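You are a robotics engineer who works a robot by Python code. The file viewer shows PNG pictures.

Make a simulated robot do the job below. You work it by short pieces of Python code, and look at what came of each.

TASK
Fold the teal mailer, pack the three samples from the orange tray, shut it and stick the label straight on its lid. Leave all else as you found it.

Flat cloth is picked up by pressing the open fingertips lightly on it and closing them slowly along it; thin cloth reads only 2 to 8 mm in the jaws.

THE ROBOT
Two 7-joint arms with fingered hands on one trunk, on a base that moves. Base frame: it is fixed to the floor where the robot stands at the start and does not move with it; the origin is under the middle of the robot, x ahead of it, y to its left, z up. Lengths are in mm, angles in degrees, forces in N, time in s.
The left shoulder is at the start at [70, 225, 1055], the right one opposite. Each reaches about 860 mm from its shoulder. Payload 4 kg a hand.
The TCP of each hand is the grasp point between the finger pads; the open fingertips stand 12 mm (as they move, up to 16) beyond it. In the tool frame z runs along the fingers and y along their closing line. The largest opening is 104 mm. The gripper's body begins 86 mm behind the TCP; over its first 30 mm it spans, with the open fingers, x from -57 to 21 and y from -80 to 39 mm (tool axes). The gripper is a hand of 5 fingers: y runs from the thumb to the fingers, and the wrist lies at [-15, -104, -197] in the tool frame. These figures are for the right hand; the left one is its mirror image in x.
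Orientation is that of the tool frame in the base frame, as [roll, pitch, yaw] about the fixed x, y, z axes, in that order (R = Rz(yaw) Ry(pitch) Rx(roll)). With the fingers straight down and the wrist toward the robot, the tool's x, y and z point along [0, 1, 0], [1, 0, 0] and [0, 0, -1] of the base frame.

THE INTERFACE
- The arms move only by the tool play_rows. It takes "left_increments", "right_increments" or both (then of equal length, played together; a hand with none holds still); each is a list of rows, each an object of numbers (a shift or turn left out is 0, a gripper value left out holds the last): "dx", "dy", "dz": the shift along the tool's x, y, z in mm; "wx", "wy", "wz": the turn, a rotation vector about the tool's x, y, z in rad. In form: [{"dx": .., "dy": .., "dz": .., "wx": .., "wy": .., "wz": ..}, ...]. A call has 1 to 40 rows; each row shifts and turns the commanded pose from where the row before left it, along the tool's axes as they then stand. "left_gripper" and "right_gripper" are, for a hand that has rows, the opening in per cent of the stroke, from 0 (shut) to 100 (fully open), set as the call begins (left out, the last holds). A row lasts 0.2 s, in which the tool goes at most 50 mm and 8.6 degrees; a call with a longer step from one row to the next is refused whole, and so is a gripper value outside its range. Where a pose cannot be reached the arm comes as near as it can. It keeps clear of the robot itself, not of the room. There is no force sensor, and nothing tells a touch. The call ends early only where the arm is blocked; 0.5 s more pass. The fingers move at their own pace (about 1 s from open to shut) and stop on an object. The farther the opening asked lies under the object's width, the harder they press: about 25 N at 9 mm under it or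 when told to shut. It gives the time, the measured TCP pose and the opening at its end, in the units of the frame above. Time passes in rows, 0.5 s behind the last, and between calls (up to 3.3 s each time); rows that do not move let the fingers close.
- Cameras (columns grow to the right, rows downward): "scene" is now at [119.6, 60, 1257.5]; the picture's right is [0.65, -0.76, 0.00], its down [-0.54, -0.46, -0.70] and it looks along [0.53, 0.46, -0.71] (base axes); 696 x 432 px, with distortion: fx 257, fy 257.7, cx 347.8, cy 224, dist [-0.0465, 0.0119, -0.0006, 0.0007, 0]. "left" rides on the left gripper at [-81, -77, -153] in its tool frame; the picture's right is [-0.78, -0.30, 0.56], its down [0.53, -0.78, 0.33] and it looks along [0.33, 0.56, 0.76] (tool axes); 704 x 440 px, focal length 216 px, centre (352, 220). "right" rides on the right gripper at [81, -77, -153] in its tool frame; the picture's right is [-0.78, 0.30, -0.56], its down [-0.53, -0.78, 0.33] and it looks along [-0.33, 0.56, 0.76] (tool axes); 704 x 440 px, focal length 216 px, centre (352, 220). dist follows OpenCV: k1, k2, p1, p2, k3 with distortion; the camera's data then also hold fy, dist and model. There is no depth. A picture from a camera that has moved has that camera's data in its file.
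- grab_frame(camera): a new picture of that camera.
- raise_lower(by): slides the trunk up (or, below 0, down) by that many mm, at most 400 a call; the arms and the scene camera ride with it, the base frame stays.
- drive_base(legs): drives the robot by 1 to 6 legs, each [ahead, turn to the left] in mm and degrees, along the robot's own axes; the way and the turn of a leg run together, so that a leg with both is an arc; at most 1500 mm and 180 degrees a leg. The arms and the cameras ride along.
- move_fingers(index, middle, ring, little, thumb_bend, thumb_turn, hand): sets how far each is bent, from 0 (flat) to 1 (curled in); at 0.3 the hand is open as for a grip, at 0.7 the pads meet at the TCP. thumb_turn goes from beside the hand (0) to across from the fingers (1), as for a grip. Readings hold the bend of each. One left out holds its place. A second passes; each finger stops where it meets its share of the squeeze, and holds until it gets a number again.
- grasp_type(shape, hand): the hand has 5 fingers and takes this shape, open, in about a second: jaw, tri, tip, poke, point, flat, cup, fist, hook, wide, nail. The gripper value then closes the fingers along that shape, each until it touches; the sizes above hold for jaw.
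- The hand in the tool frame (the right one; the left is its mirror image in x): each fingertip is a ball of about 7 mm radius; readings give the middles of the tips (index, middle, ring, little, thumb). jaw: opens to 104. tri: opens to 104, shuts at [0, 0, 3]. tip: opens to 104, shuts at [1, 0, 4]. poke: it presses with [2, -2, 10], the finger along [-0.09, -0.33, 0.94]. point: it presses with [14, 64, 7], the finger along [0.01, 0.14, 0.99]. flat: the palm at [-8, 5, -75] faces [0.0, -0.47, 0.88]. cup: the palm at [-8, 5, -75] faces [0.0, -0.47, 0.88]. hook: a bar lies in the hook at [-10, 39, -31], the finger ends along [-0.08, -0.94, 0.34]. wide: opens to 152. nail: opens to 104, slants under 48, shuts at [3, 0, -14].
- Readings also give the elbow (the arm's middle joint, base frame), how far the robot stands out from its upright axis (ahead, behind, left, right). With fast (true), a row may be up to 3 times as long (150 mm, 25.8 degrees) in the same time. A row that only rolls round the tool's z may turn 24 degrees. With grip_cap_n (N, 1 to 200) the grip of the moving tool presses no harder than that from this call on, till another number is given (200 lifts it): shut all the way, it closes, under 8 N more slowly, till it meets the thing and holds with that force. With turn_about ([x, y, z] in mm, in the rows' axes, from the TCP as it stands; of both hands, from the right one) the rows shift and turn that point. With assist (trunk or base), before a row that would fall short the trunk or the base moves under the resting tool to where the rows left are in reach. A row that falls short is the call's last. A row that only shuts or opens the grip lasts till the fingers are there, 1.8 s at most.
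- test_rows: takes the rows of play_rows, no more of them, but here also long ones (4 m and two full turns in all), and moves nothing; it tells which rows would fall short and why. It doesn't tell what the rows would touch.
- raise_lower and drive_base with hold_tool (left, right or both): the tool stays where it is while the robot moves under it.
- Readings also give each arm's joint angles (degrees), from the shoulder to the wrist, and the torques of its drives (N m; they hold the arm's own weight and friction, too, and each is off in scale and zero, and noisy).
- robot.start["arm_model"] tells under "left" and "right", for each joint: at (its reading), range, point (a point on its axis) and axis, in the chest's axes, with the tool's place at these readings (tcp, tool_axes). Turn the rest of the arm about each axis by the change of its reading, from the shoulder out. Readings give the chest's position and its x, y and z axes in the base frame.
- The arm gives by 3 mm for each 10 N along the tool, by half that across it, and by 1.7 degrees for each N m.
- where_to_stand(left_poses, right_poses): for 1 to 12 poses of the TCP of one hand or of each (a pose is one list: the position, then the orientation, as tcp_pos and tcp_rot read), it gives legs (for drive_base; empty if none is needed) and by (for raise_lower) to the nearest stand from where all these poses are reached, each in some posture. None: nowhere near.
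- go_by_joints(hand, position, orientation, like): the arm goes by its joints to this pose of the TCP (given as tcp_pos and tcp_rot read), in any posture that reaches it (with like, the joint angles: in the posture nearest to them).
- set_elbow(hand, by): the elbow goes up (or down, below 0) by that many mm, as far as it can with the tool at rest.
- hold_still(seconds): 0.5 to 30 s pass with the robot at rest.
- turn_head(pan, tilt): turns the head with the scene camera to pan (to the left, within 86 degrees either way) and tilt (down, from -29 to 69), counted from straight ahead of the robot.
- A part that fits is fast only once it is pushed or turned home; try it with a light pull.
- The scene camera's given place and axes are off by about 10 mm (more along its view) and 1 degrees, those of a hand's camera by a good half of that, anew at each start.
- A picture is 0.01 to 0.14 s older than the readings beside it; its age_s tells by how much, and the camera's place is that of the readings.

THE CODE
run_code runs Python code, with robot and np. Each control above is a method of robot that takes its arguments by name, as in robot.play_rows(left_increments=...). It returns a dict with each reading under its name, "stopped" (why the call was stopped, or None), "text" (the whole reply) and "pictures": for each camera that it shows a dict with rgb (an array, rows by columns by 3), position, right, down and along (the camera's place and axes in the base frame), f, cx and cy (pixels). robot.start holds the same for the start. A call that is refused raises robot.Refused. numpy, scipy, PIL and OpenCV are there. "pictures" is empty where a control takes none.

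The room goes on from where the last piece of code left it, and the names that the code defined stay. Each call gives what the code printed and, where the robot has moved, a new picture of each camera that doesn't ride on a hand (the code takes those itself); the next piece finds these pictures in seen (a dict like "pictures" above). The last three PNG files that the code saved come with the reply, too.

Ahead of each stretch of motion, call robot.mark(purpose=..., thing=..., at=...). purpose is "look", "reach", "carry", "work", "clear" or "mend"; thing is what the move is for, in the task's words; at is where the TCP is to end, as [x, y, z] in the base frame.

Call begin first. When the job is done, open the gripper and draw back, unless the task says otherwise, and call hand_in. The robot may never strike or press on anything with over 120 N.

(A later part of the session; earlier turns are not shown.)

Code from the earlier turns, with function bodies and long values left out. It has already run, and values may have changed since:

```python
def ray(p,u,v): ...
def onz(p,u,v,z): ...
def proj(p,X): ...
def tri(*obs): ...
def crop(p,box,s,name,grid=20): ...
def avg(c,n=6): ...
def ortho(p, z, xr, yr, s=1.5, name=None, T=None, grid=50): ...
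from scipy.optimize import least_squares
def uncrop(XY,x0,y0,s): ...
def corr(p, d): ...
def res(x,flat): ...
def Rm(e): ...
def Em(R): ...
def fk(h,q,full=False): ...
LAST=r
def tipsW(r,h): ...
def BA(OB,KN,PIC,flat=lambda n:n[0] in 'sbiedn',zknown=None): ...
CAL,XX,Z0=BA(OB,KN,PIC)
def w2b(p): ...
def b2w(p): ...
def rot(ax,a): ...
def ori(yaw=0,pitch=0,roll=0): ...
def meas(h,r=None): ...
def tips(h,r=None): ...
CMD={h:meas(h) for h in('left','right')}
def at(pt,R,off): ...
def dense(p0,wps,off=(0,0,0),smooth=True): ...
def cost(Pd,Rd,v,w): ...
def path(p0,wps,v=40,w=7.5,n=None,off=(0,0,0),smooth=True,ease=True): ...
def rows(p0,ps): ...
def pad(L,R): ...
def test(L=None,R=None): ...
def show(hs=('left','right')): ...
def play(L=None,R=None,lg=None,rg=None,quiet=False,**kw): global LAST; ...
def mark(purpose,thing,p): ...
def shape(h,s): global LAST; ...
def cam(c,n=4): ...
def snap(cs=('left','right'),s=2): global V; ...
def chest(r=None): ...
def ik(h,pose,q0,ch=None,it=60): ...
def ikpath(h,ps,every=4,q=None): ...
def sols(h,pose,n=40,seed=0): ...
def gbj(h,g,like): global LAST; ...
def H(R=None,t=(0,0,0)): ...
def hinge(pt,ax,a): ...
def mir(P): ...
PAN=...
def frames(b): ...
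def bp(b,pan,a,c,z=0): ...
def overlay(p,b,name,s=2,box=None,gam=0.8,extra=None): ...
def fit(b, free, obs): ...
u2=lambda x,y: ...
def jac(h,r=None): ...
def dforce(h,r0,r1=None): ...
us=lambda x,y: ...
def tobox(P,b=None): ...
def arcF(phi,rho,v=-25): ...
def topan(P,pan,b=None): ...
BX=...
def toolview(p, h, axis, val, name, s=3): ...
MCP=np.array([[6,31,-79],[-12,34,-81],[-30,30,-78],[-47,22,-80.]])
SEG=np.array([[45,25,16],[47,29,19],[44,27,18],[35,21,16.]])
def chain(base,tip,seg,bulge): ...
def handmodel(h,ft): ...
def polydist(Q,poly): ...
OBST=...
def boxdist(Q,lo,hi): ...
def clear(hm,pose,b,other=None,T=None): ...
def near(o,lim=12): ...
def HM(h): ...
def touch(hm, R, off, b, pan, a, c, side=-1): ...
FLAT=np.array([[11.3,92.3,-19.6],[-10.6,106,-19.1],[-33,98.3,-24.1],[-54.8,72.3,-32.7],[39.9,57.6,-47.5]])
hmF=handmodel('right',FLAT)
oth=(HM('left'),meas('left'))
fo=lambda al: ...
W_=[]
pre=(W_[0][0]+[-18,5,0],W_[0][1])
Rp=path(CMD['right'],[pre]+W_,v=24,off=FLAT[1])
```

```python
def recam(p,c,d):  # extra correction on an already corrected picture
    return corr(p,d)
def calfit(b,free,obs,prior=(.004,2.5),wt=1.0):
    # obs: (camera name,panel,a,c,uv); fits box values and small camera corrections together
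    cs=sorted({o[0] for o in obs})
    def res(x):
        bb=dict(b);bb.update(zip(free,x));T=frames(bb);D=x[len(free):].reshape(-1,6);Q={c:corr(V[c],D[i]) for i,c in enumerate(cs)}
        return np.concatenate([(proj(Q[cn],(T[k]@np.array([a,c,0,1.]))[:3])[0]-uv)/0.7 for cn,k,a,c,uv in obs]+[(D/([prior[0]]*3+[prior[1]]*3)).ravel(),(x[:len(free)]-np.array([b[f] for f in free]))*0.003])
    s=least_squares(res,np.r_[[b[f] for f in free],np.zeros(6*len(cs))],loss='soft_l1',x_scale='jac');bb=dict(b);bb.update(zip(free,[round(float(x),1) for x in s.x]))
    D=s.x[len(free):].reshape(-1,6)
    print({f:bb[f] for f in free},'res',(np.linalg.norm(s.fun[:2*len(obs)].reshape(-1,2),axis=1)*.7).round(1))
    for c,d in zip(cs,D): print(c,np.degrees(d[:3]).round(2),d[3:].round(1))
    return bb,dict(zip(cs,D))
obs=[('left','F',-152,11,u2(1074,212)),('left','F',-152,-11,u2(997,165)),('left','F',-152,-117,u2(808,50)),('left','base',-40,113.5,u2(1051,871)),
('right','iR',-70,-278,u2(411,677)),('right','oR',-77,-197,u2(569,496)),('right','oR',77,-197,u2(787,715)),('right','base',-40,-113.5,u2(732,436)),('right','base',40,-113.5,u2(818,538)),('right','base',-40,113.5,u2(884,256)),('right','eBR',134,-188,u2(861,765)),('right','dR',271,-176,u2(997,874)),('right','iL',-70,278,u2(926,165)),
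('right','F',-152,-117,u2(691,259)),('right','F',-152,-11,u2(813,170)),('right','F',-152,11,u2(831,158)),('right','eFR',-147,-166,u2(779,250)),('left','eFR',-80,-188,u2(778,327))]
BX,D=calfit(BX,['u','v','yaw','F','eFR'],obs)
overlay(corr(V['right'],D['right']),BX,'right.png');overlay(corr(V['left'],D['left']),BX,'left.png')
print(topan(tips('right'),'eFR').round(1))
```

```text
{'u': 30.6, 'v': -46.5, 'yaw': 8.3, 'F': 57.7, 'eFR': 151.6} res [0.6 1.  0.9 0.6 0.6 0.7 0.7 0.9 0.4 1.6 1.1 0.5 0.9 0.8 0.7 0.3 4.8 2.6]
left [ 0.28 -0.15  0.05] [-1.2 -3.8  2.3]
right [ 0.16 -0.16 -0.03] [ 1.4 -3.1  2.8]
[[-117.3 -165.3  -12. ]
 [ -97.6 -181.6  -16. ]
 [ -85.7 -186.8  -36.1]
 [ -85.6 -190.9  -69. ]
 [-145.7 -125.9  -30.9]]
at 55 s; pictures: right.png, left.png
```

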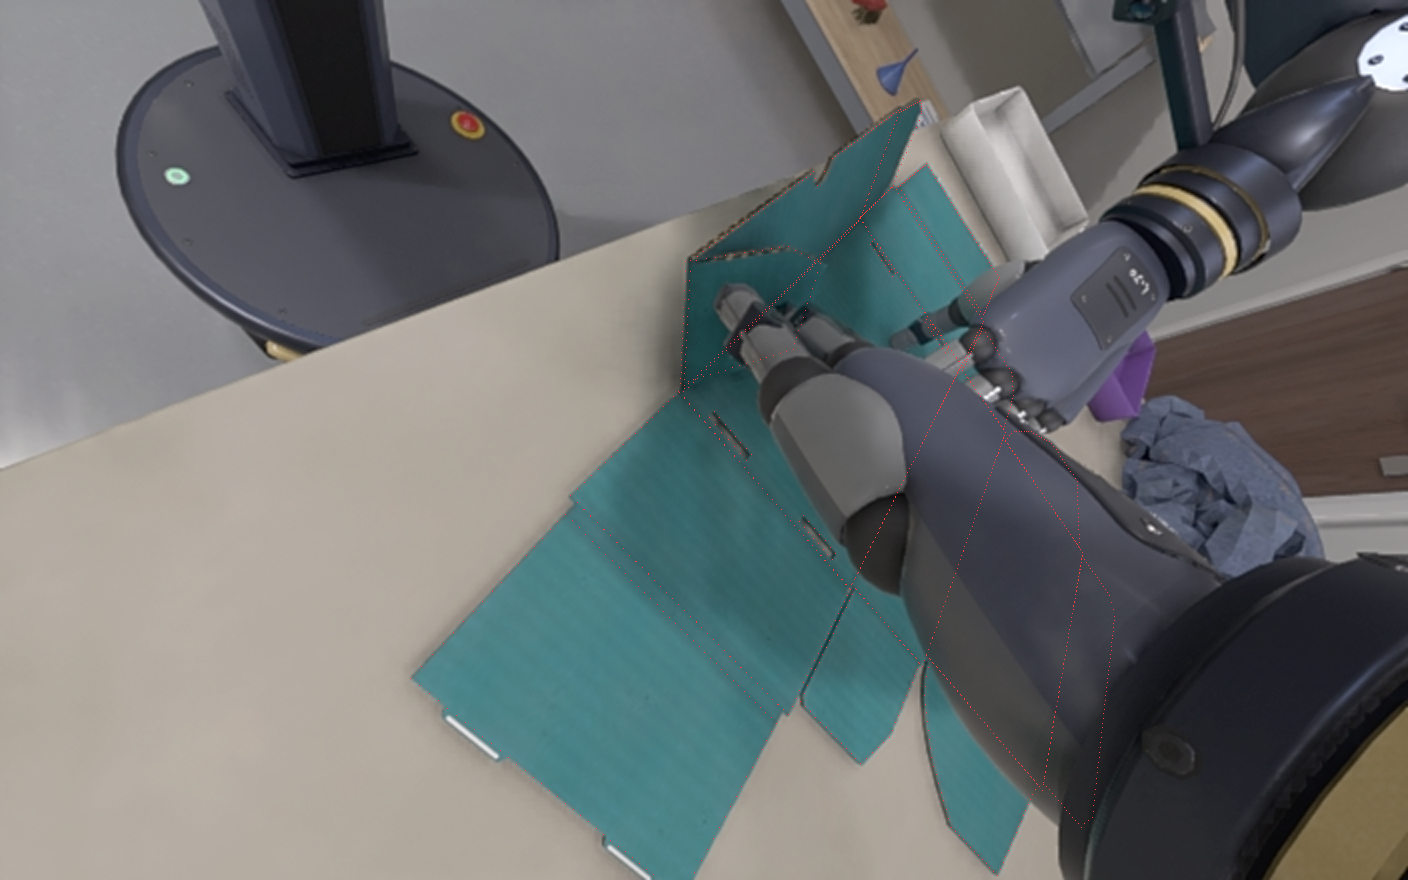

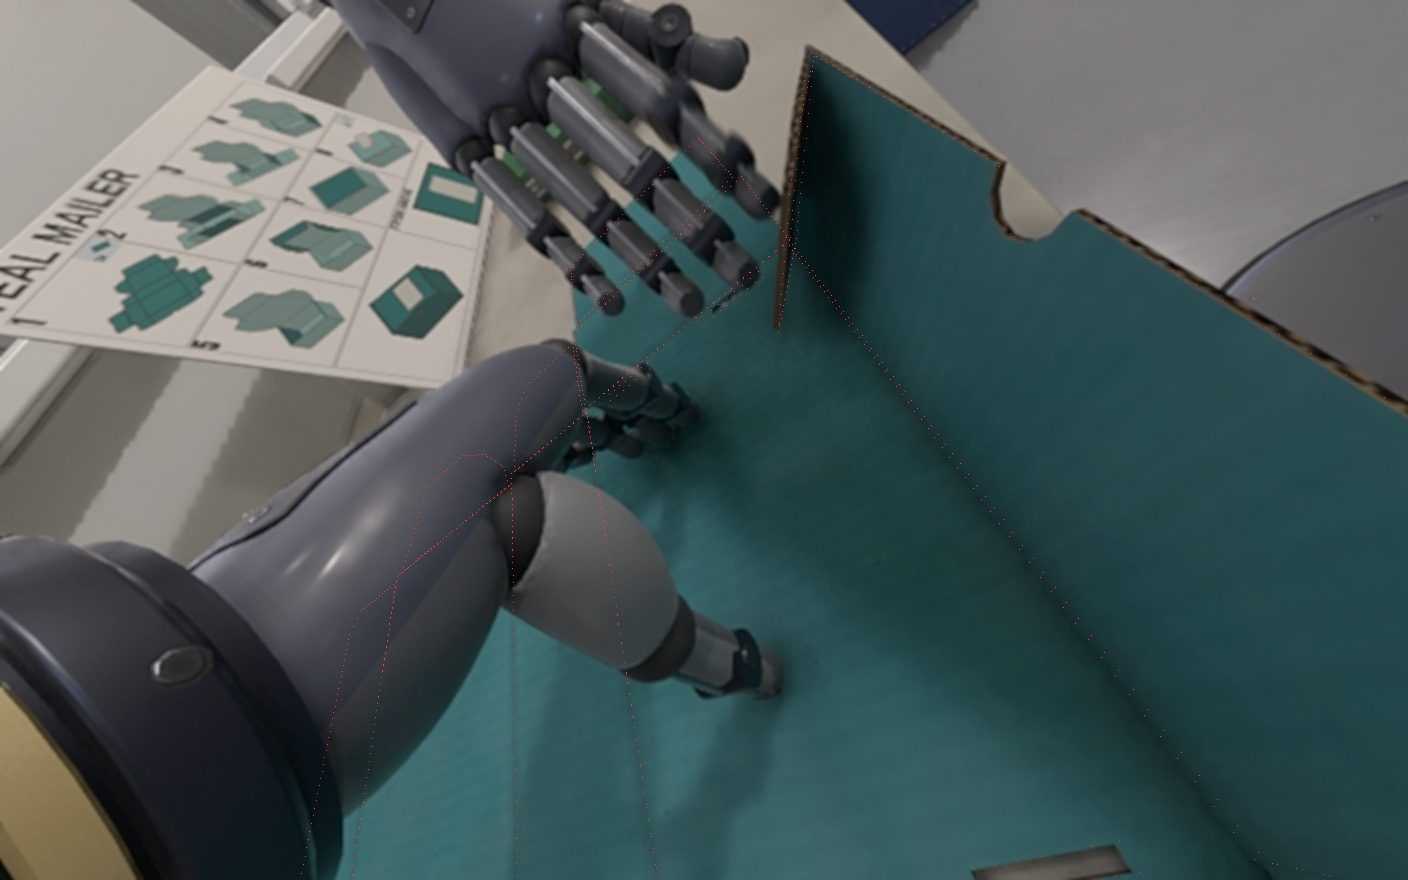

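```python
for c in D: CAL[c]=CAL[c]+D[c]*np.array([1,1,1,.8,.8,.8])
BX.update(F=66,eFR=76)
RB_=ori(108,10)
Rret=path(CMD['right'],[W_[6],W_[4],at((25,-235,50),ori(92,-5),FLAT[1]),at((45,-290,50),RB_,FLAT[1])],v=30,off=FLAT[1])
print(len(Rret));print(near(clear(hmF,Rret[-1],BX,oth),60))
c=CMD['left'];RL=ori(-87)
p1=bp(BX,'base',-70,-2,18)
pe=np.array([-87-71,-85,18.])
Lp=[c]*5+path(c,[(c[0]+[0,0,24],c[1])],n=2)+path((c[0]+[0,0,24],c[1]),[(p1,ori(-87+BX['yaw'])),(pe,RL)],v=20)
hmL=HM('left')
print(near(clear(hmL,(p1,ori(-87+BX['yaw'])),BX)))
test(Lp,Rret);ikpath('left',Lp,6)
```

```text
11
{'sR': (56.1, 'middleT'), 'iR': (41.1, 'indexT'), 'table': (44.6, 'indexT'), 'green': (50.0, 'thumb1')}
{'base': (7.4, 'middleT'), 'F': (0.9, 'thumbT'), 'table': (10.9, 'middleT')}
19 rows: right hand would fall short: row 10, 11 (row 10: the arm is stretched; short by 6.0 mm and 2.0 degrees; the last pose is in reach with the trunk moved by -100.0 mm; with assist the robot looks for a place from which the rows are in reach)
left fingertips at the last pose, as now bent (base frame): [[465.0, 192.0, 801.0], [481.0, 197.0, 800.0], [497.0, 203.0, 803.0], [511.0, 210.0, 822.0], [433.0, 300.0, 802.0]]
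right fingertips at the last pose, as now bent (base frame): [[693.0, 87.0, 839.0], [705.0, 110.0, 837.0], [729.0, 112.0, 835.0], [760.0, 107.0, 845.0], [694.0, 37.0, 855.0]]
0 [ 55.  20. -74.  62.  90. -52. -56.] 0.0 elbow [-201.  245.  272.]
6 [ 54.  21. -69.  66.  85. -56. -52.] 0.0 elbow [-204.  250.  269.]
12 [ 46.  28. -71.  92.  69. -53. -30.] 0.0 elbow [-245.  292.  247.]
18 [ 39.  31. -74. 108.  59. -55. -22.] 0.0 elbow [-274.  304.  228.]
at 57 s; pictures: scene
```

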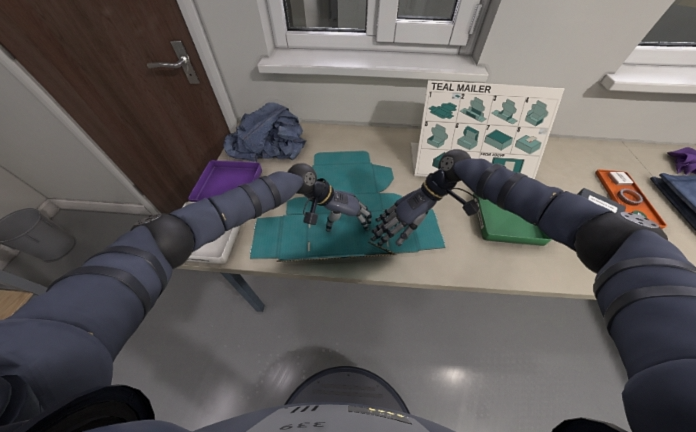

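```python
Rret=path(CMD['right'],[W_[6],W_[4],at((20,-235,50),ori(92,-5),FLAT[1]),at((45,-285,45),ori(93,0),FLAT[1])],v=30,off=FLAT[1])
test(Lp,Rret)
mark('carry','teal mailer',Lp[-1][0])
play(Lp,Rret)
snap([])
BX.update(u=-87,v=-85,yaw=0)
overlay(V['left'],BX,'left.png');overlay(V['right'],BX,'right.png')
```

```text
19 rows: every row is in reach
left fingertips at the last pose, as now bent (base frame): [[465.0, 192.0, 801.0], [481.0, 197.0, 800.0], [497.0, 203.0, 803.0], [511.0, 210.0, 822.0], [433.0, 300.0, 802.0]]
right fingertips at the last pose, as now bent (base frame): [[686.0, 97.0, 836.0], [704.0, 115.0, 832.0], [728.0, 111.0, 832.0], [755.0, 99.0, 846.0], [673.0, 51.0, 859.0]]
t 62.2 rows 19 chest z 1235.5
left tcp [-157.7  -86.2   17.4] err [ 0.3 -1.2 -0.6] rot err [-0.1 -0.  -0.1] open 96.1 jaw elbow [-246.  311.  258.]
   tips [[-161.6, -135.9, 12.7], [-143.7, -140.9, 13.5], [-126.9, -142.0, 16.3], [-112.0, -139.2, 35.7], [-161.1, -29.5, 15.3]]
   q [48.6, 32.4, -84.8, 107.7, 61.7, -48.3, -16.9] tau [13.18, -0.14, 4.37, 2.51, 0.13, 0.82, -0.02]
right tcp [  38.1 -393.2   26.3] err [-1.9 -1.8  0.4] rot err [-0.1 -0.   0.1] open 96.0 flat elbow [-230. -519.  329.]
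   tips [[20.7, -298.1, 51.3], [43.4, -287.3, 46.4], [65.2, -297.3, 46.2], [88.9, -316.7, 59.0], [-4.9, -337.8, 73.7]]
   q [60.1, 45.4, -77.0, 52.9, 117.6, -71.6, -97.9] tau [14.26, 5.49, 5.74, 1.02, 0.75, -0.04, 0.07]
at 62 s; pictures: scene, left.png, right.png
```

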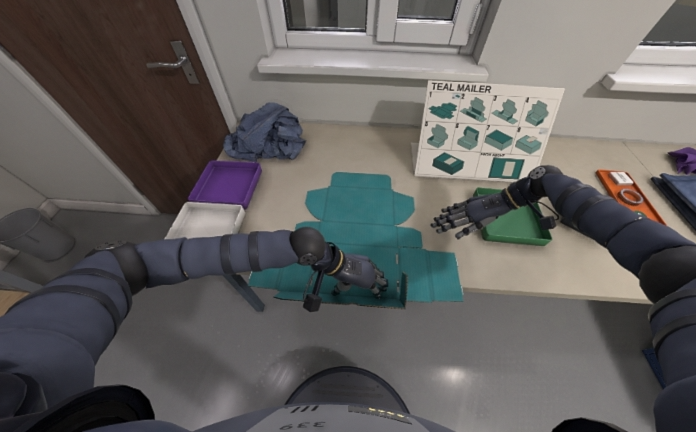

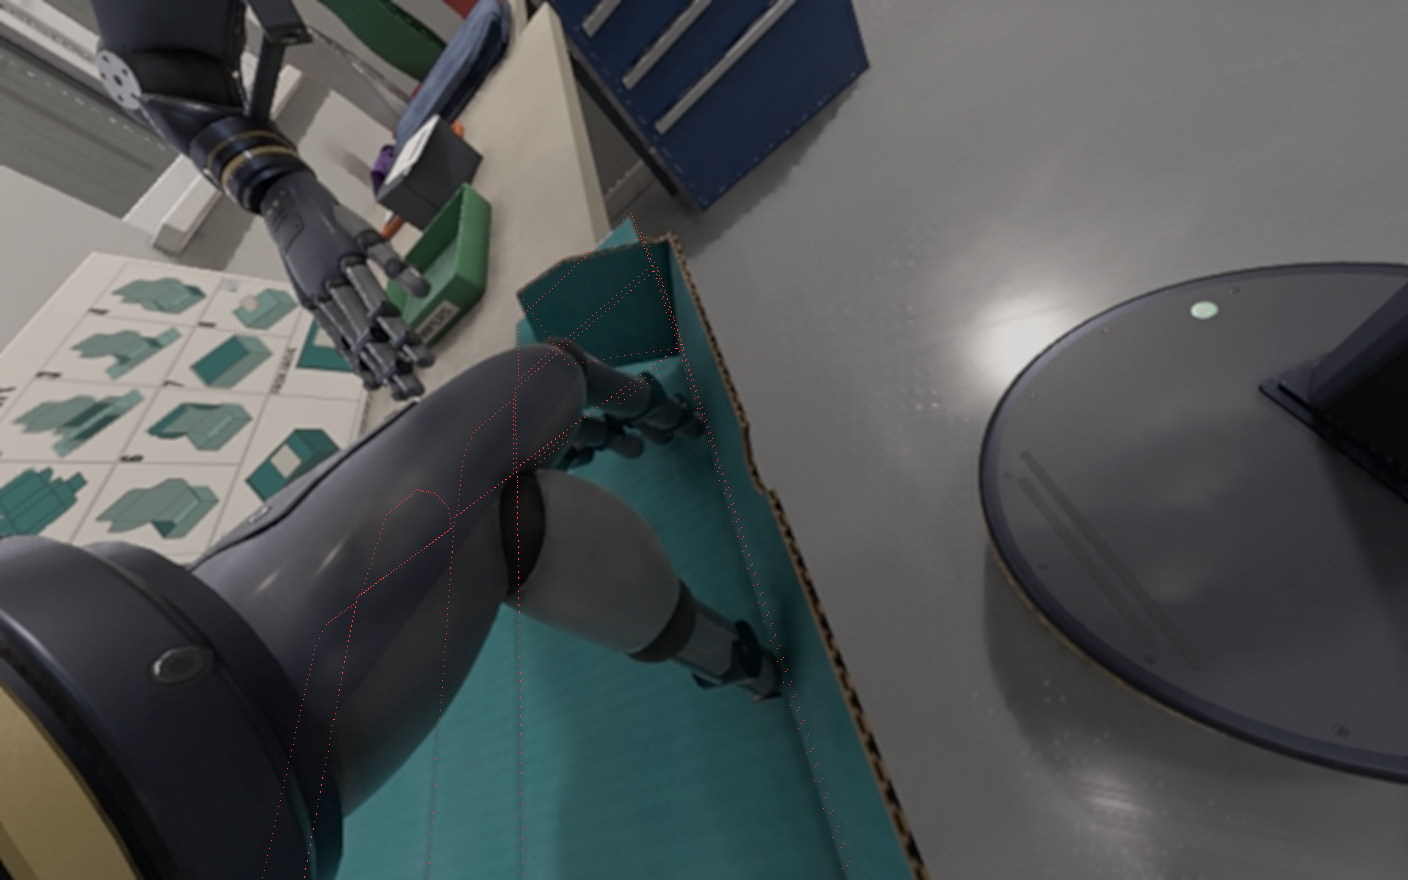

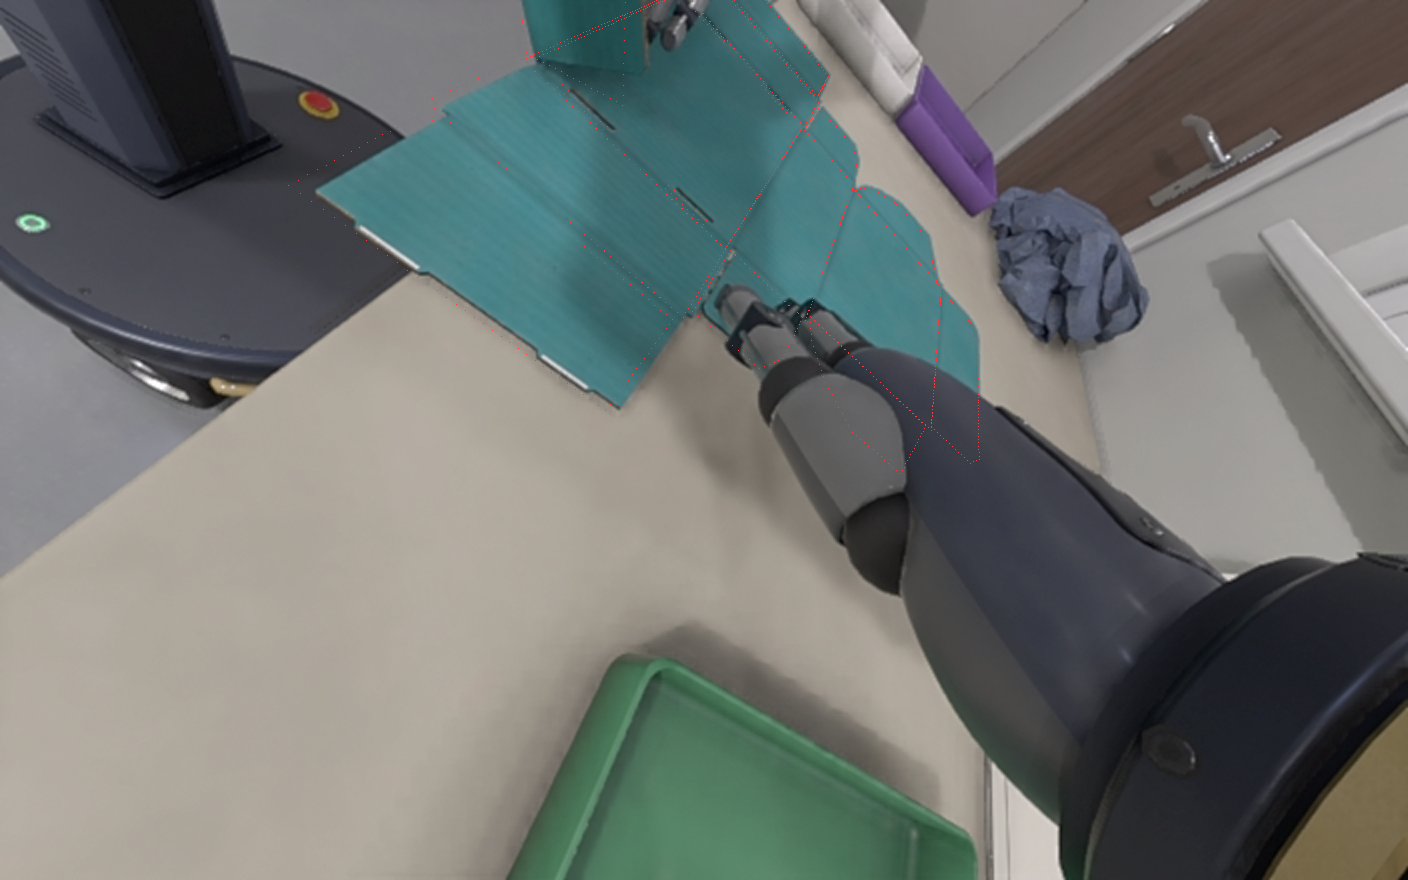

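```python
Rr=V['right'];L=V['left'];Sx=V['scene']
obs=[(Rr,'iR',-70,-278,u2(317,190)),(Rr,'iR',70,-278,u2(620,405)),(Rr,'oR',-77,-197,u2(443,110)),(Rr,'base',-40,-113.5,u2(592,108)),(Rr,'base',40,-113.5,u2(695,204)),(Rr,'iL',70,278,u2(829,76)),(Rr,'eFR',-80,-188,u2(646,72)),
(L,'iR',-70,-278,u2(631,215)),(L,'F',-152,-117,u2(668,238)),(L,'F',-152,-11,u2(741,425)),(L,'F',-152,11,u2(767,492)),(L,'eFR',-134,-188,u2(517,293))]
BX=fit(BX,['u','v','yaw','z','F','eFR'],obs)
overlay(V['scene'],BX,'a.png',5,(220,150,500,330));overlay(Rr,BX,'right.png')
mark('reach','teal mailer back wall',CMD['right'][0])
LAST=robot.raise_lower(by=-90,hold_tool='both');print(LAST['stopped']);show()
```

```text
{'u': -83.6, 'v': -78.4, 'yaw': 0.3, 'z': -0.3, 'F': 55.2, 'eFR': 85.8} res [0.8 0.7 2.4 1.  0.5 0.5 1.  3.8 0.4 1.  1.5 1.7]
None
left tcp [-157.9  -85.    18.2] err [0.1 0.  0.2] rot err [ 0.   0.  -0.1] open 96.2 jaw elbow [-224.  319.  207.]
   tips [[-161.1, -141.0, 15.4], [-143.9, -139.6, 14.2], [-127.2, -140.8, 17.0], [-112.3, -138.0, 36.4], [-161.3, -28.3, 16.2]]
   q [56.9, 34.2, -81.0, 117.6, 67.0, -56.7, -9.5] tau [13.3, 0.39, 4.94, 1.96, 0.04, 1.19, -0.06]
right tcp [  38.  -393.4   26.3] err [-1.9 -2.   0.4] rot err [-0.1  0.1  0.1] open 96.0 flat elbow [-243. -547.  281.]
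   tips [[20.7, -298.3, 51.4], [43.4, -287.4, 46.4], [65.2, -297.5, 46.2], [88.9, -316.9, 58.9], [-4.9, -338.0, 73.8]]
   q [67.7, 51.9, -76.6, 64.4, 117.2, -76.2, -88.1] tau [14.39, 3.67, 6.56, 0.5, 0.79, 0.21, 0.1]
at 64 s; pictures: scene, a.png, right.png
```

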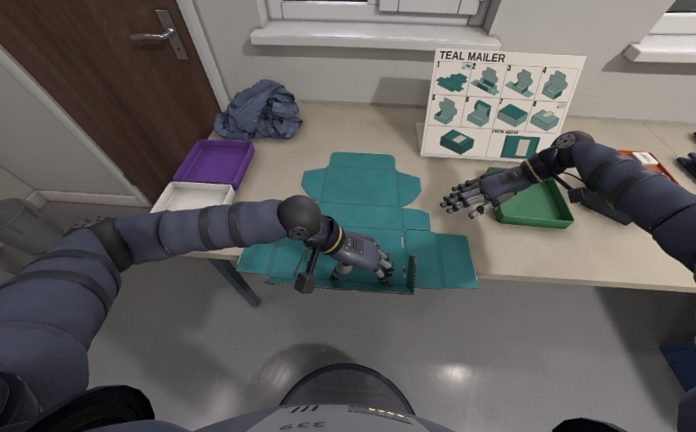

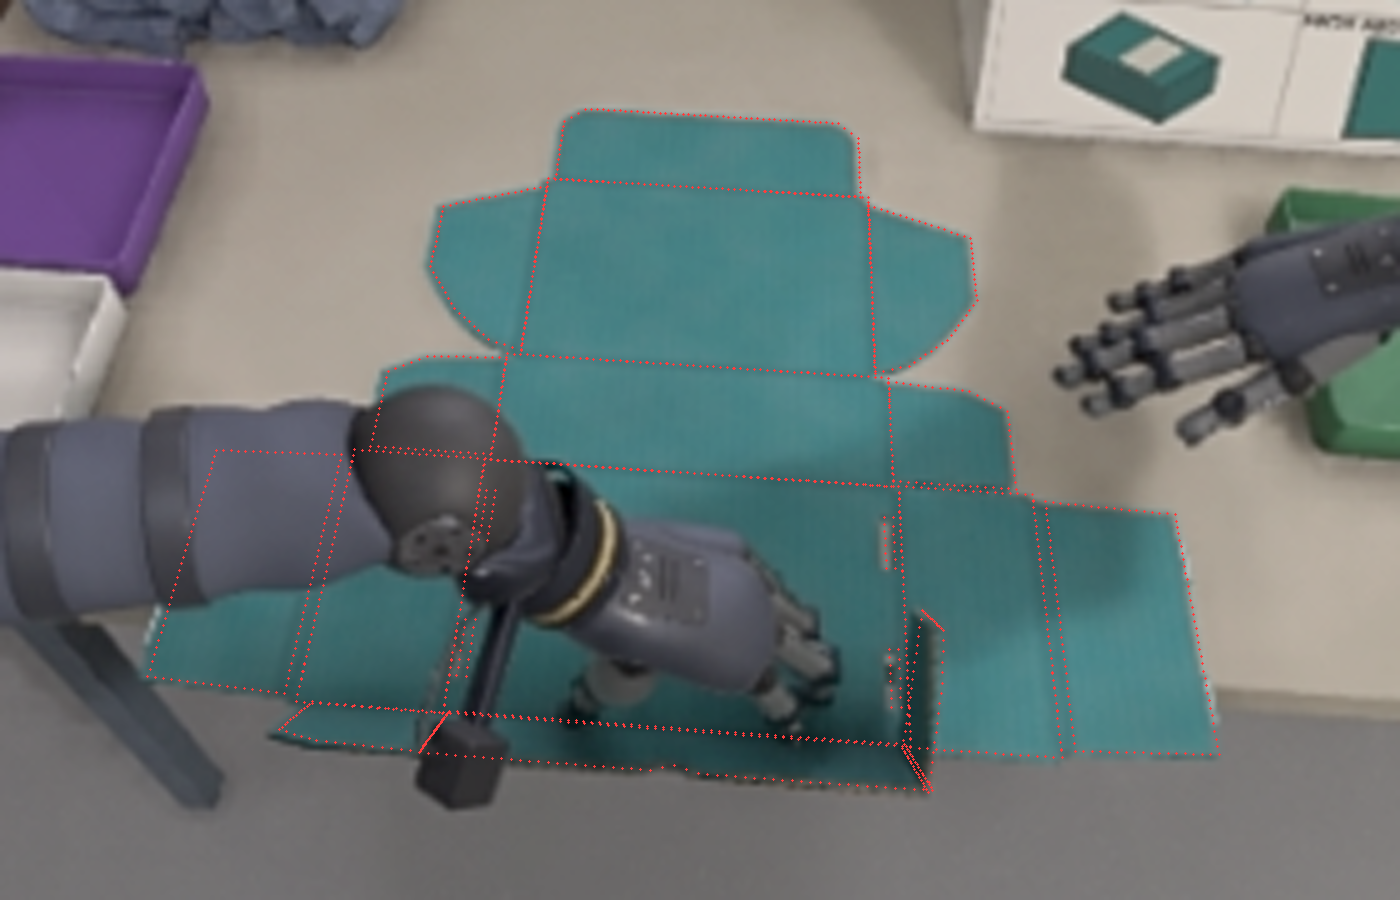

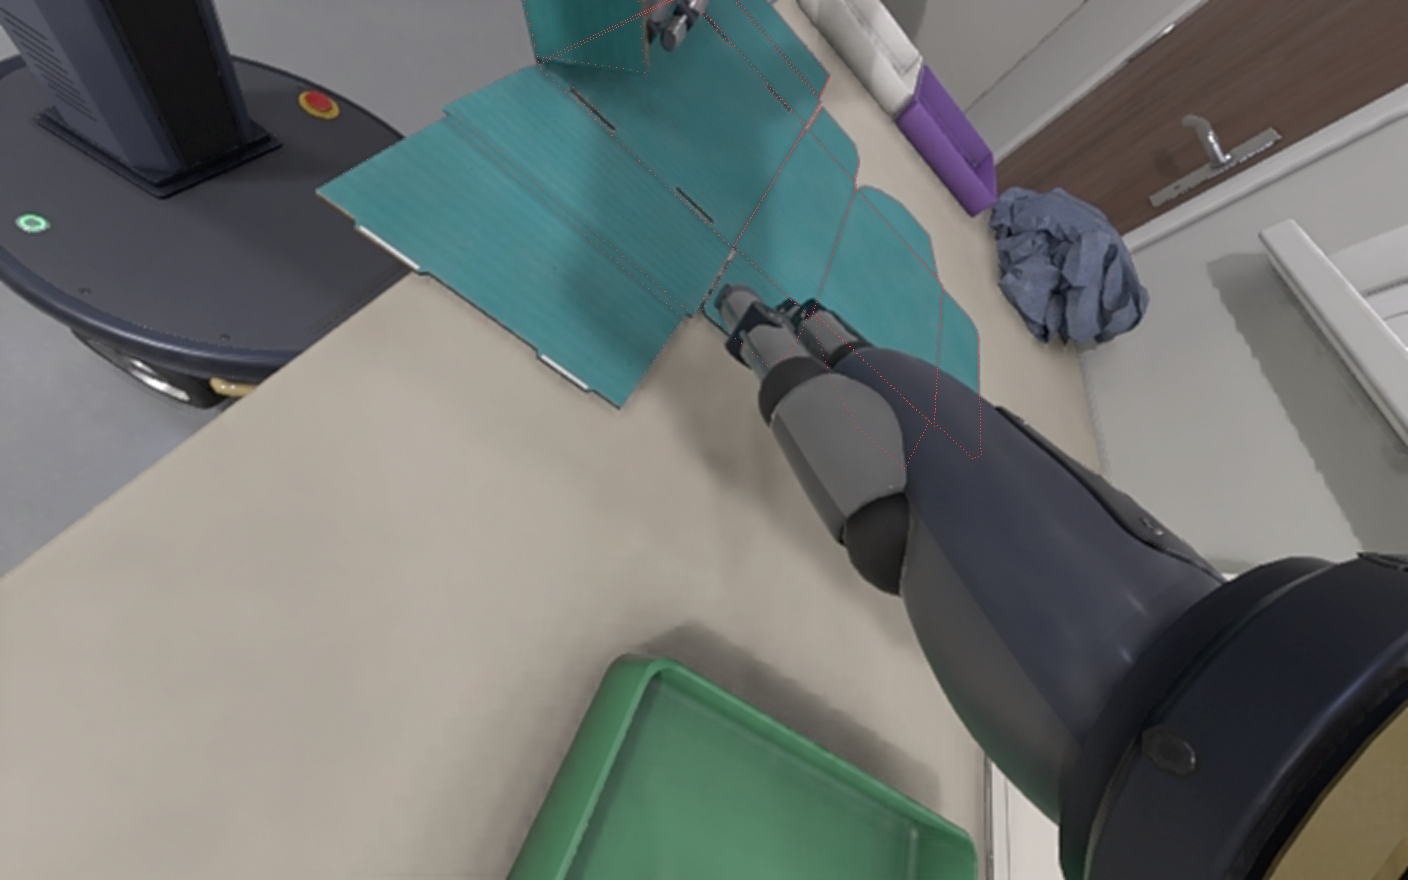

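```python
def about(pose,pt,ax,a):
    T=hinge(pt,ax,a);return (T[:3,:3]@pose[0]+T[:3,3],T[:3,:3]@pose[1])
RL=ori(-87);l0=(np.array([-148.5,-82,8.5]),RL);EDGE=np.array([-116.5,0,-3.5])
Lp=path(CMD['left'],[(np.array([-150,-83,15.]),RL),l0],n=2)+[about(l0,EDGE,(0,-1,0),a) for a in (2,5,9,13,17,20,22)]
RB_=ori(96,12,6);print(((FLAT-FLAT[1])@RB_.T).round(1))
r0=at((42,-285,4.5),RB_,FLAT[1]);print(near(clear(hmF,r0,BX),40))
Rp=path(CMD['right'],[r0],n=len(Lp),off=FLAT[1])
test(Lp,Rp)
mark('work','teal mailer: tip its rear up',Lp[-1][0])
play(Lp,Rp)
snap([])
def tilt(b,a):
    b=dict(b);p=about((np.array([b['u'],b['v'],b['z']]),np.eye(3)),EDGE,(0,-1,0),a-b['pitch'])[0];b.update(u=p[0],z=p[2],pitch=a);return b
BT=tilt(BX,23);BT.update(B=-10,lid=-10)
overlay(V['left'],BT,'left.png');overlay(V['right'],BT,'right.png')
```

```text
[[-20.1 -16.2  -0.1]
 [  0.    0.    0. ]
 [ 23.5  -5.7   1. ]
 [ 48.8 -29.9   1.7]
 [-41.3 -59.   22.7]]
{'eBR': (11.8, 'middleT'), 'oR': (29.9, 'indexT'), 'sR': (28.8, 'indexT'), 'iR': (22.6, 'thumbT'), 'table': (0.9, 'indexT'), 'green': (10.3, 'thumb1')}
9 rows: every row is in reach
left fingertips at the last pose, as now bent (base frame): [[472.0, 198.0, 777.0], [487.0, 204.0, 783.0], [502.0, 208.0, 792.0], [507.0, 212.0, 815.0], [439.0, 307.0, 778.0]]
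right fingertips at the last pose, as now bent (base frame): [[685.0, 93.0, 797.0], [701.0, 112.0, 792.0], [725.0, 109.0, 788.0], [756.0, 98.0, 794.0], [679.0, 43.0, 814.0]]
t 66.5 rows 9 chest z 1146.3
left tcp [-152.9  -82.4   -3.7] err [-2.2 -0.4  0.7] rot err [-0.1  0.2 -0.3] open 94.5 jaw elbow [-254.  333.  177.]
   tips [[-154.9, -138.5, -7.4], [-138.6, -137.1, -2.1], [-124.0, -138.3, 6.8], [-117.4, -135.5, 30.3], [-155.1, -25.7, -6.9]]
   q [48.1, 36.5, -83.9, 126.1, 31.9, -54.4, -3.4] tau [10.63, 1.98, 3.71, 2.23, -0.29, 0.64, -0.02]
right tcp [  39.  -387.7  -34.3] err [-0.9 -1.9  0.7] rot err [-0.2 -0.2 -0.1] open 96.0 flat elbow [-203. -483.  237.]
   tips [[20.4, -300.6, 11.0], [41.8, -287.4, 5.8], [63.8, -295.7, 1.3], [89.8, -315.5, 7.2], [-0.4, -345.6, 27.6]]
   q [62.1, 37.4, -72.9, 33.2, 124.7, -89.9, -107.1] tau [15.9, 5.0, 4.5, 1.1, 0.96, -0.23, 0.09]
at 66 s; pictures: scene, left.png, right.png
```

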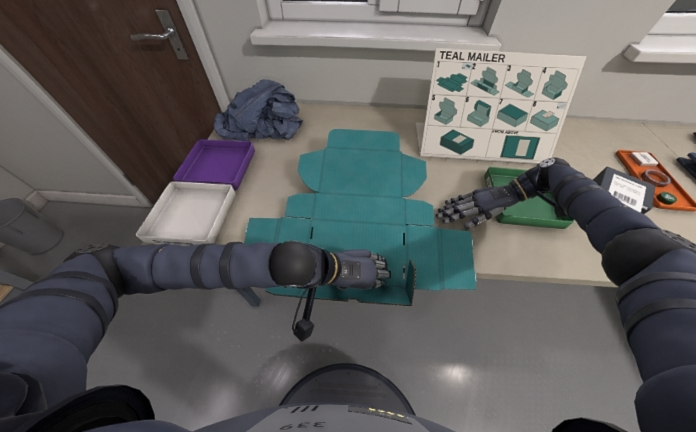

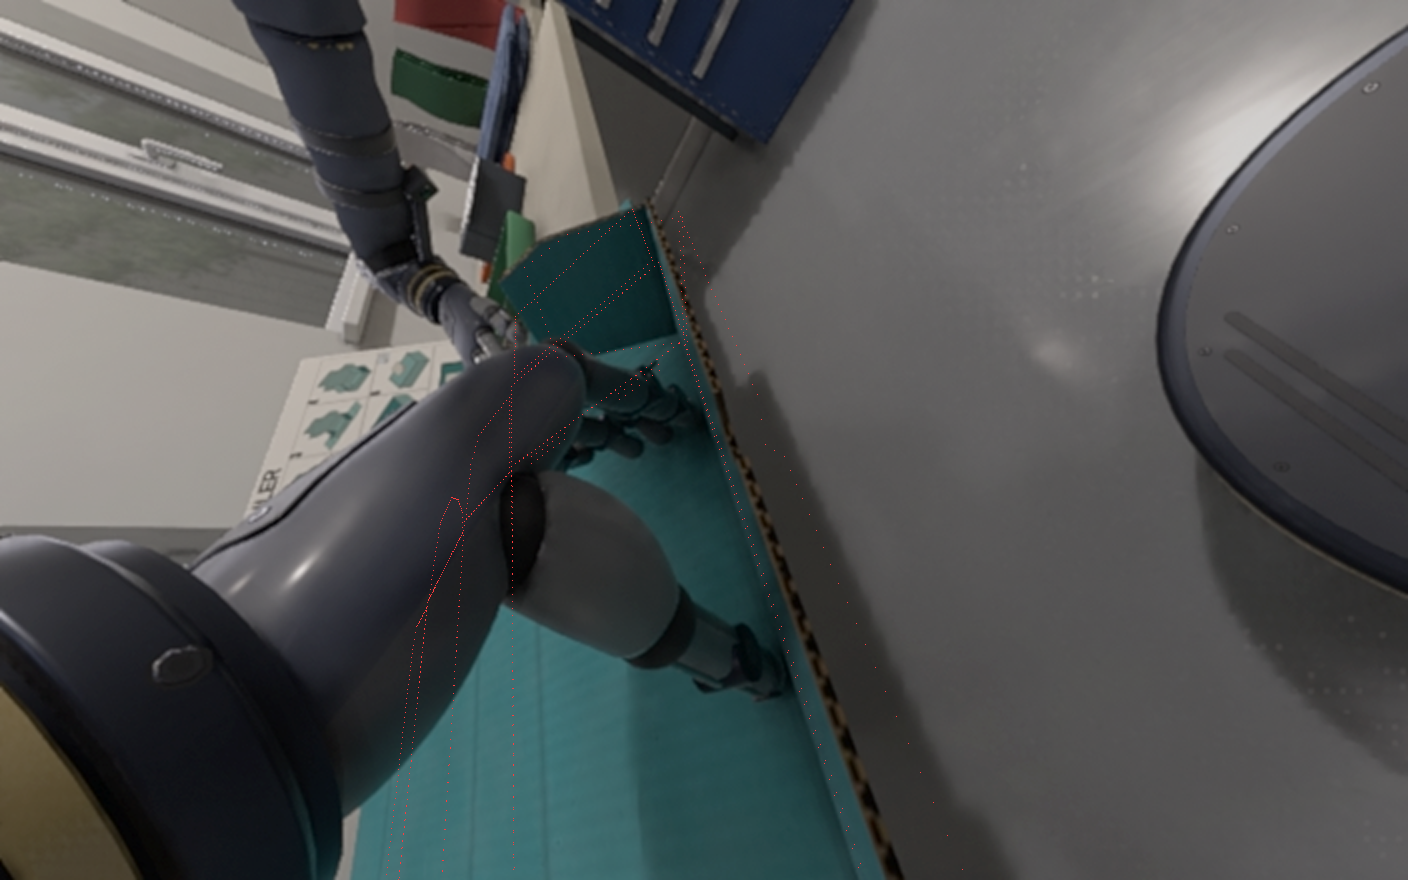

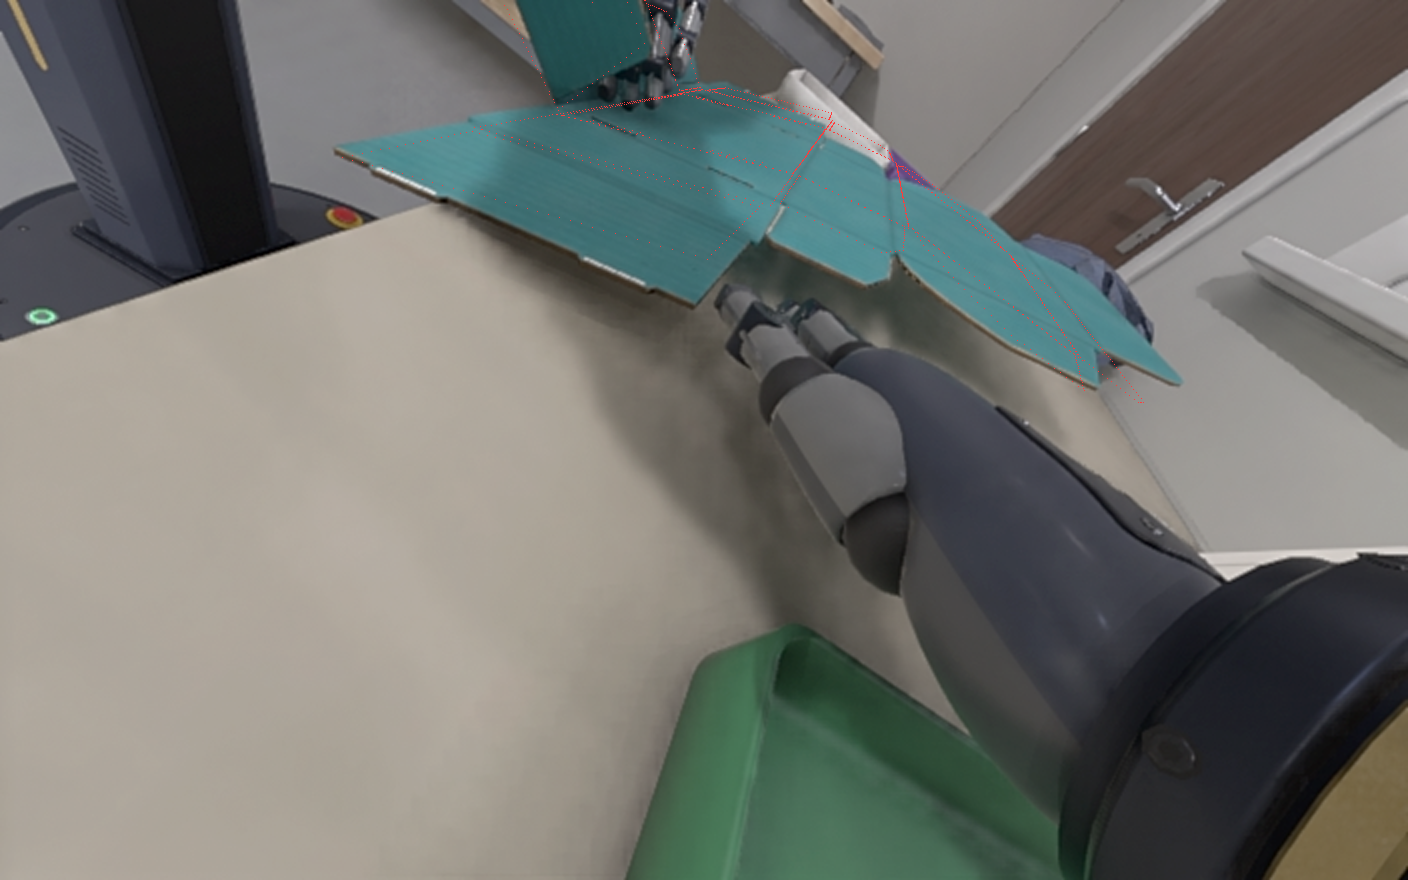

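```python
Rr=V['right'];L=V['left']
obs=[(Rr,'iR',-70,-278,u2(335,149)),(Rr,'iR',70,-278,u2(696,302)),(Rr,'oR',-77,-197,u2(468,119)),(Rr,'base',-40,-113.5,u2(613,126)),(Rr,'base',40,-113.5,u2(730,176)),(Rr,'eBR',80,-188,u2(768,236)),(Rr,'eBR',134,-188,u2(867,283)),(Rr,'dR',271,-176,u2(1098,385)),(Rr,'lid',153,-109,u2(897,256)),(Rr,'lid',302,-107,u2(1098,351)),(Rr,'tuck',368,-100,u2(1183,381)),
(L,'iR',-70,-278,u2(628,202)),(L,'F',-152,-117,u2(644,206)),(L,'eFR',-134,-188,u2(500,280)),(L,'F',-152,11,u2(748,487))]
BT=fit(BT,['u','v','yaw','z','pitch','F','eFR','B','lid'],obs)
overlay(L,BT,'left.png');overlay(Rr,BT,'right.png')
hmR=HM('right');print(LAST['right_fingertips'])
for dv in (0,30,60,90,110): print(dv,near(clear(hmR,(r0[0]+[4,dv,0],r0[1]),BT),25))
```

```text
{'u': -86.2, 'v': -79.2, 'yaw': 0.4, 'z': 6.6, 'pitch': 15.6, 'F': 55.1, 'eFR': 85.3, 'B': -2.2, 'lid': -0.6} res [ 1.1  0.7  1.6  0.8  0.4  0.4  1.1  0.9  3.7  1.3  3.   1.5  3.   4.2
 15.8]
[[12.2, 95.9, -25.2], [-11.1, 105.5, -20.3], [-32.3, 94.3, -20.1], [-54.9, 73.6, -32.8], [39.9, 57.6, -47.5]]
0 {'iR': (11.9, 'thumbT'), 'table': (-2.7, 'ringT'), 'green': (10.3, 'thumb1')}
30 {'eBR': (9.3, 'index2'), 'iR': (10.9, 'thumbT'), 'table': (-2.7, 'ringT'), 'green': (19.3, 'wrist')}
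60 {'eBR': (-6.6, 'index1'), 'oR': (8.1, 'thumbT'), 'sR': (9.9, 'thumbT'), 'iR': (9.9, 'thumbT'), 'table': (-2.7, 'ringT')}
90 {'B': (16.2, 'middle2'), 'eBR': (-10.5, 'index1'), 'dR': (14.3, 'ring1'), 'oR': (6.2, 'thumbT'), 'sR': (18.4, 'thumb3'), 'iR': (21.8, 'thumb3'), 'table': (-2.7, 'ringT')}
110 {'B': (4.2, 'index2'), 'lid': (15.0, 'middle2'), 'eBR': (-10.5, 'index1'), 'dR': (5.7, 'ring1'), 'oR': (6.3, 'thumbT'), 'table': (-2.7, 'ringT')}
at 66 s; pictures: left.png, right.png
```

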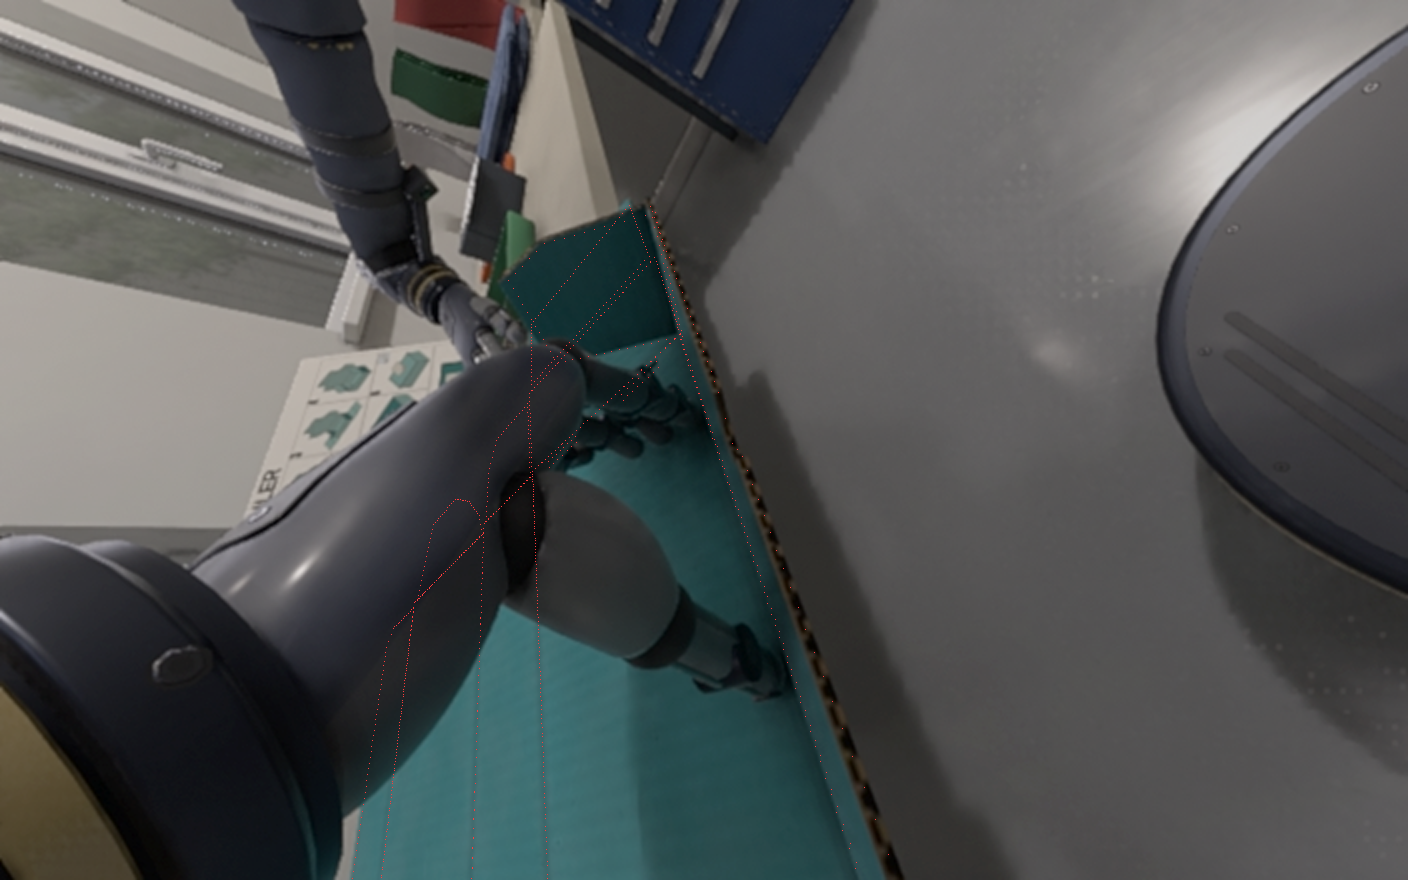

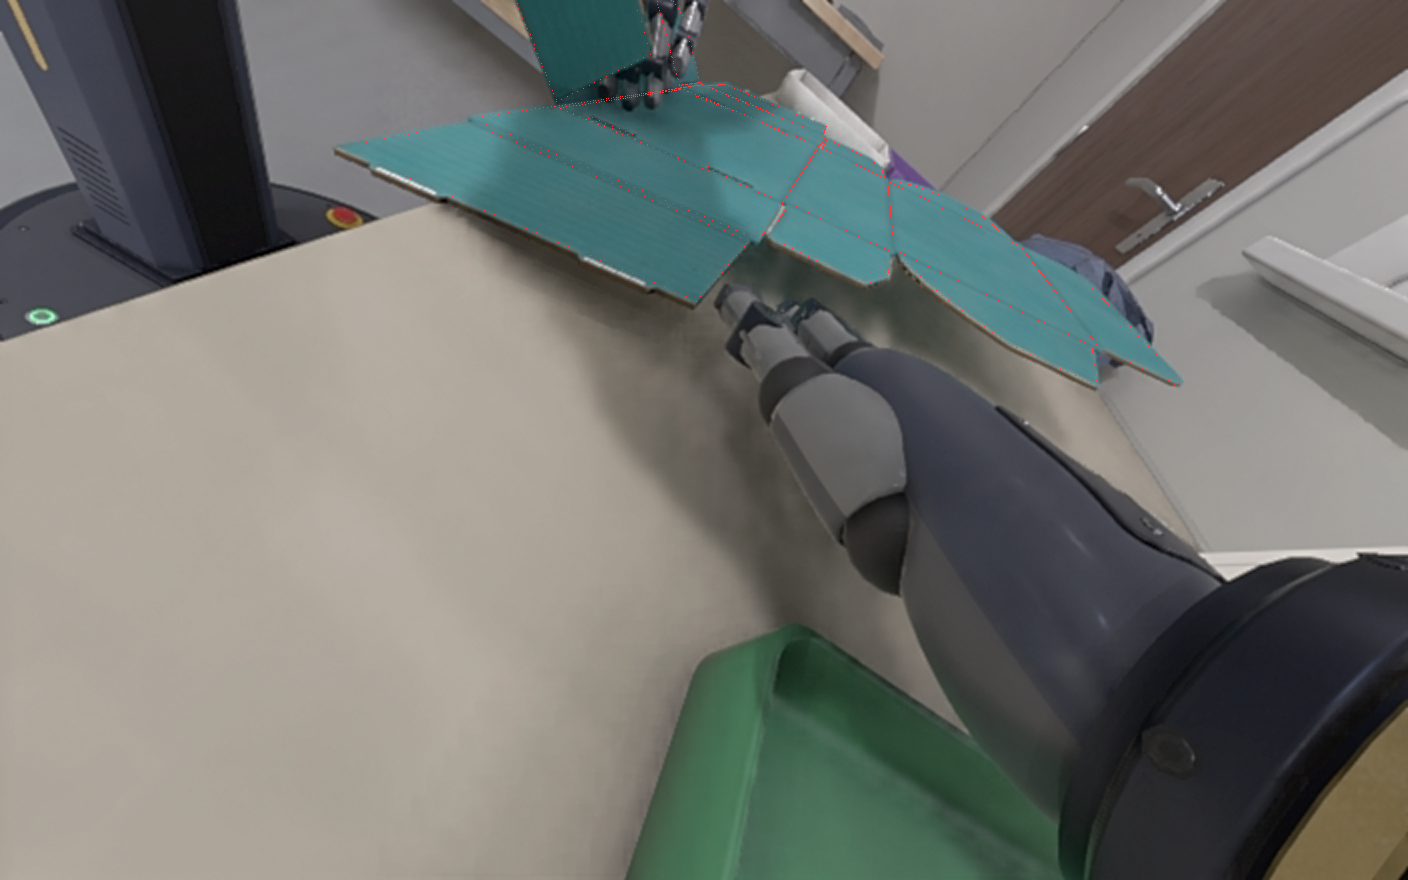

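```python
B2=tilt(BT,22);RB2=ori(96,20,5)
r1=at((48,-245,6),RB_,FLAT[1]);r2=at((50,-205,6),RB2,FLAT[1]);r3=at((50,-165,6),RB2,FLAT[1])
Rp=[CMD['right']]+path(CMD['right'],[r1,r2,r3],v=24,off=FLAT[1])
for p_ in Rp: print(near(clear(hmR,p_,B2),8))
c=CMD['left'];Lp=path(c,[(c[0]+[1,0,-4],c[1])],n=2)
test(Lp,Rp)
mark('reach','teal mailer back wall',Rp[-1][0])
play(Lp,Rp)
snap([])
overlay(V['left'],B2,'left.png');overlay(V['right'],B2,'right.png')
```

```text
{'table': (-2.7, 'ringT')}
{'table': (-2.0, 'ringT')}
{'table': (-1.2, 'ringT')}
{'table': (-1.6, 'ringT')}
{'table': (-2.1, 'ringT')}
{'table': (-2.3, 'ringT')}
{'eBR': (7.5, 'palm'), 'table': (-2.3, 'ringT')}
{'eBR': (5.5, 'palm'), 'table': (-2.3, 'ringT')}
8 rows: every row is in reach
left fingertips at the last pose, as now bent (base frame): [[473.0, 199.0, 773.0], [488.0, 204.0, 779.0], [502.0, 208.0, 788.0], [508.0, 213.0, 811.0], [440.0, 307.0, 774.0]]
right fingertips at the last pose, as now bent (base frame): [[658.0, 209.0, 797.0], [675.0, 229.0, 794.0], [698.0, 227.0, 788.0], [729.0, 215.0, 791.0], [652.0, 158.0, 806.0]]
t 69.1 rows 8 chest z 1144.4
left tcp [-150.8  -82.3   -7. ] err [-1.1 -0.3  1.4] rot err [-0.5 -0.1 -0.3] open 95.2 jaw elbow [-258.  331.  173.]
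   tips [[-152.9, -138.4, -10.2], [-136.5, -137.0, -4.9], [-122.0, -138.2, 4.0], [-115.5, -135.2, 27.5], [-152.5, -25.0, -10.1]]
   q [47.7, 36.5, -84.0, 125.7, 31.3, -53.6, -3.6] tau [11.18, 1.64, 3.72, 1.58, -0.45, 0.42, 0.07]
right tcp [  47.4 -261.8  -47.4] err [-0.2 -2.7 -0.1] rot err [-0.1  0.2 -0.1] open 96.0 flat elbow [-194. -445.  211.]
   tips [[29.4, -182.0, 9.9], [50.9, -168.4, 6.6], [72.8, -176.0, 0.8], [98.7, -196.5, 3.7], [8.5, -228.8, 20.1]]
   q [58.6, 29.9, -71.4, 38.1, 129.5, -81.6, -102.2] tau [16.89, 3.2, 4.87, 1.88, 0.91, -0.38, 0.04]
at 69 s; pictures: scene, left.png, right.png
```

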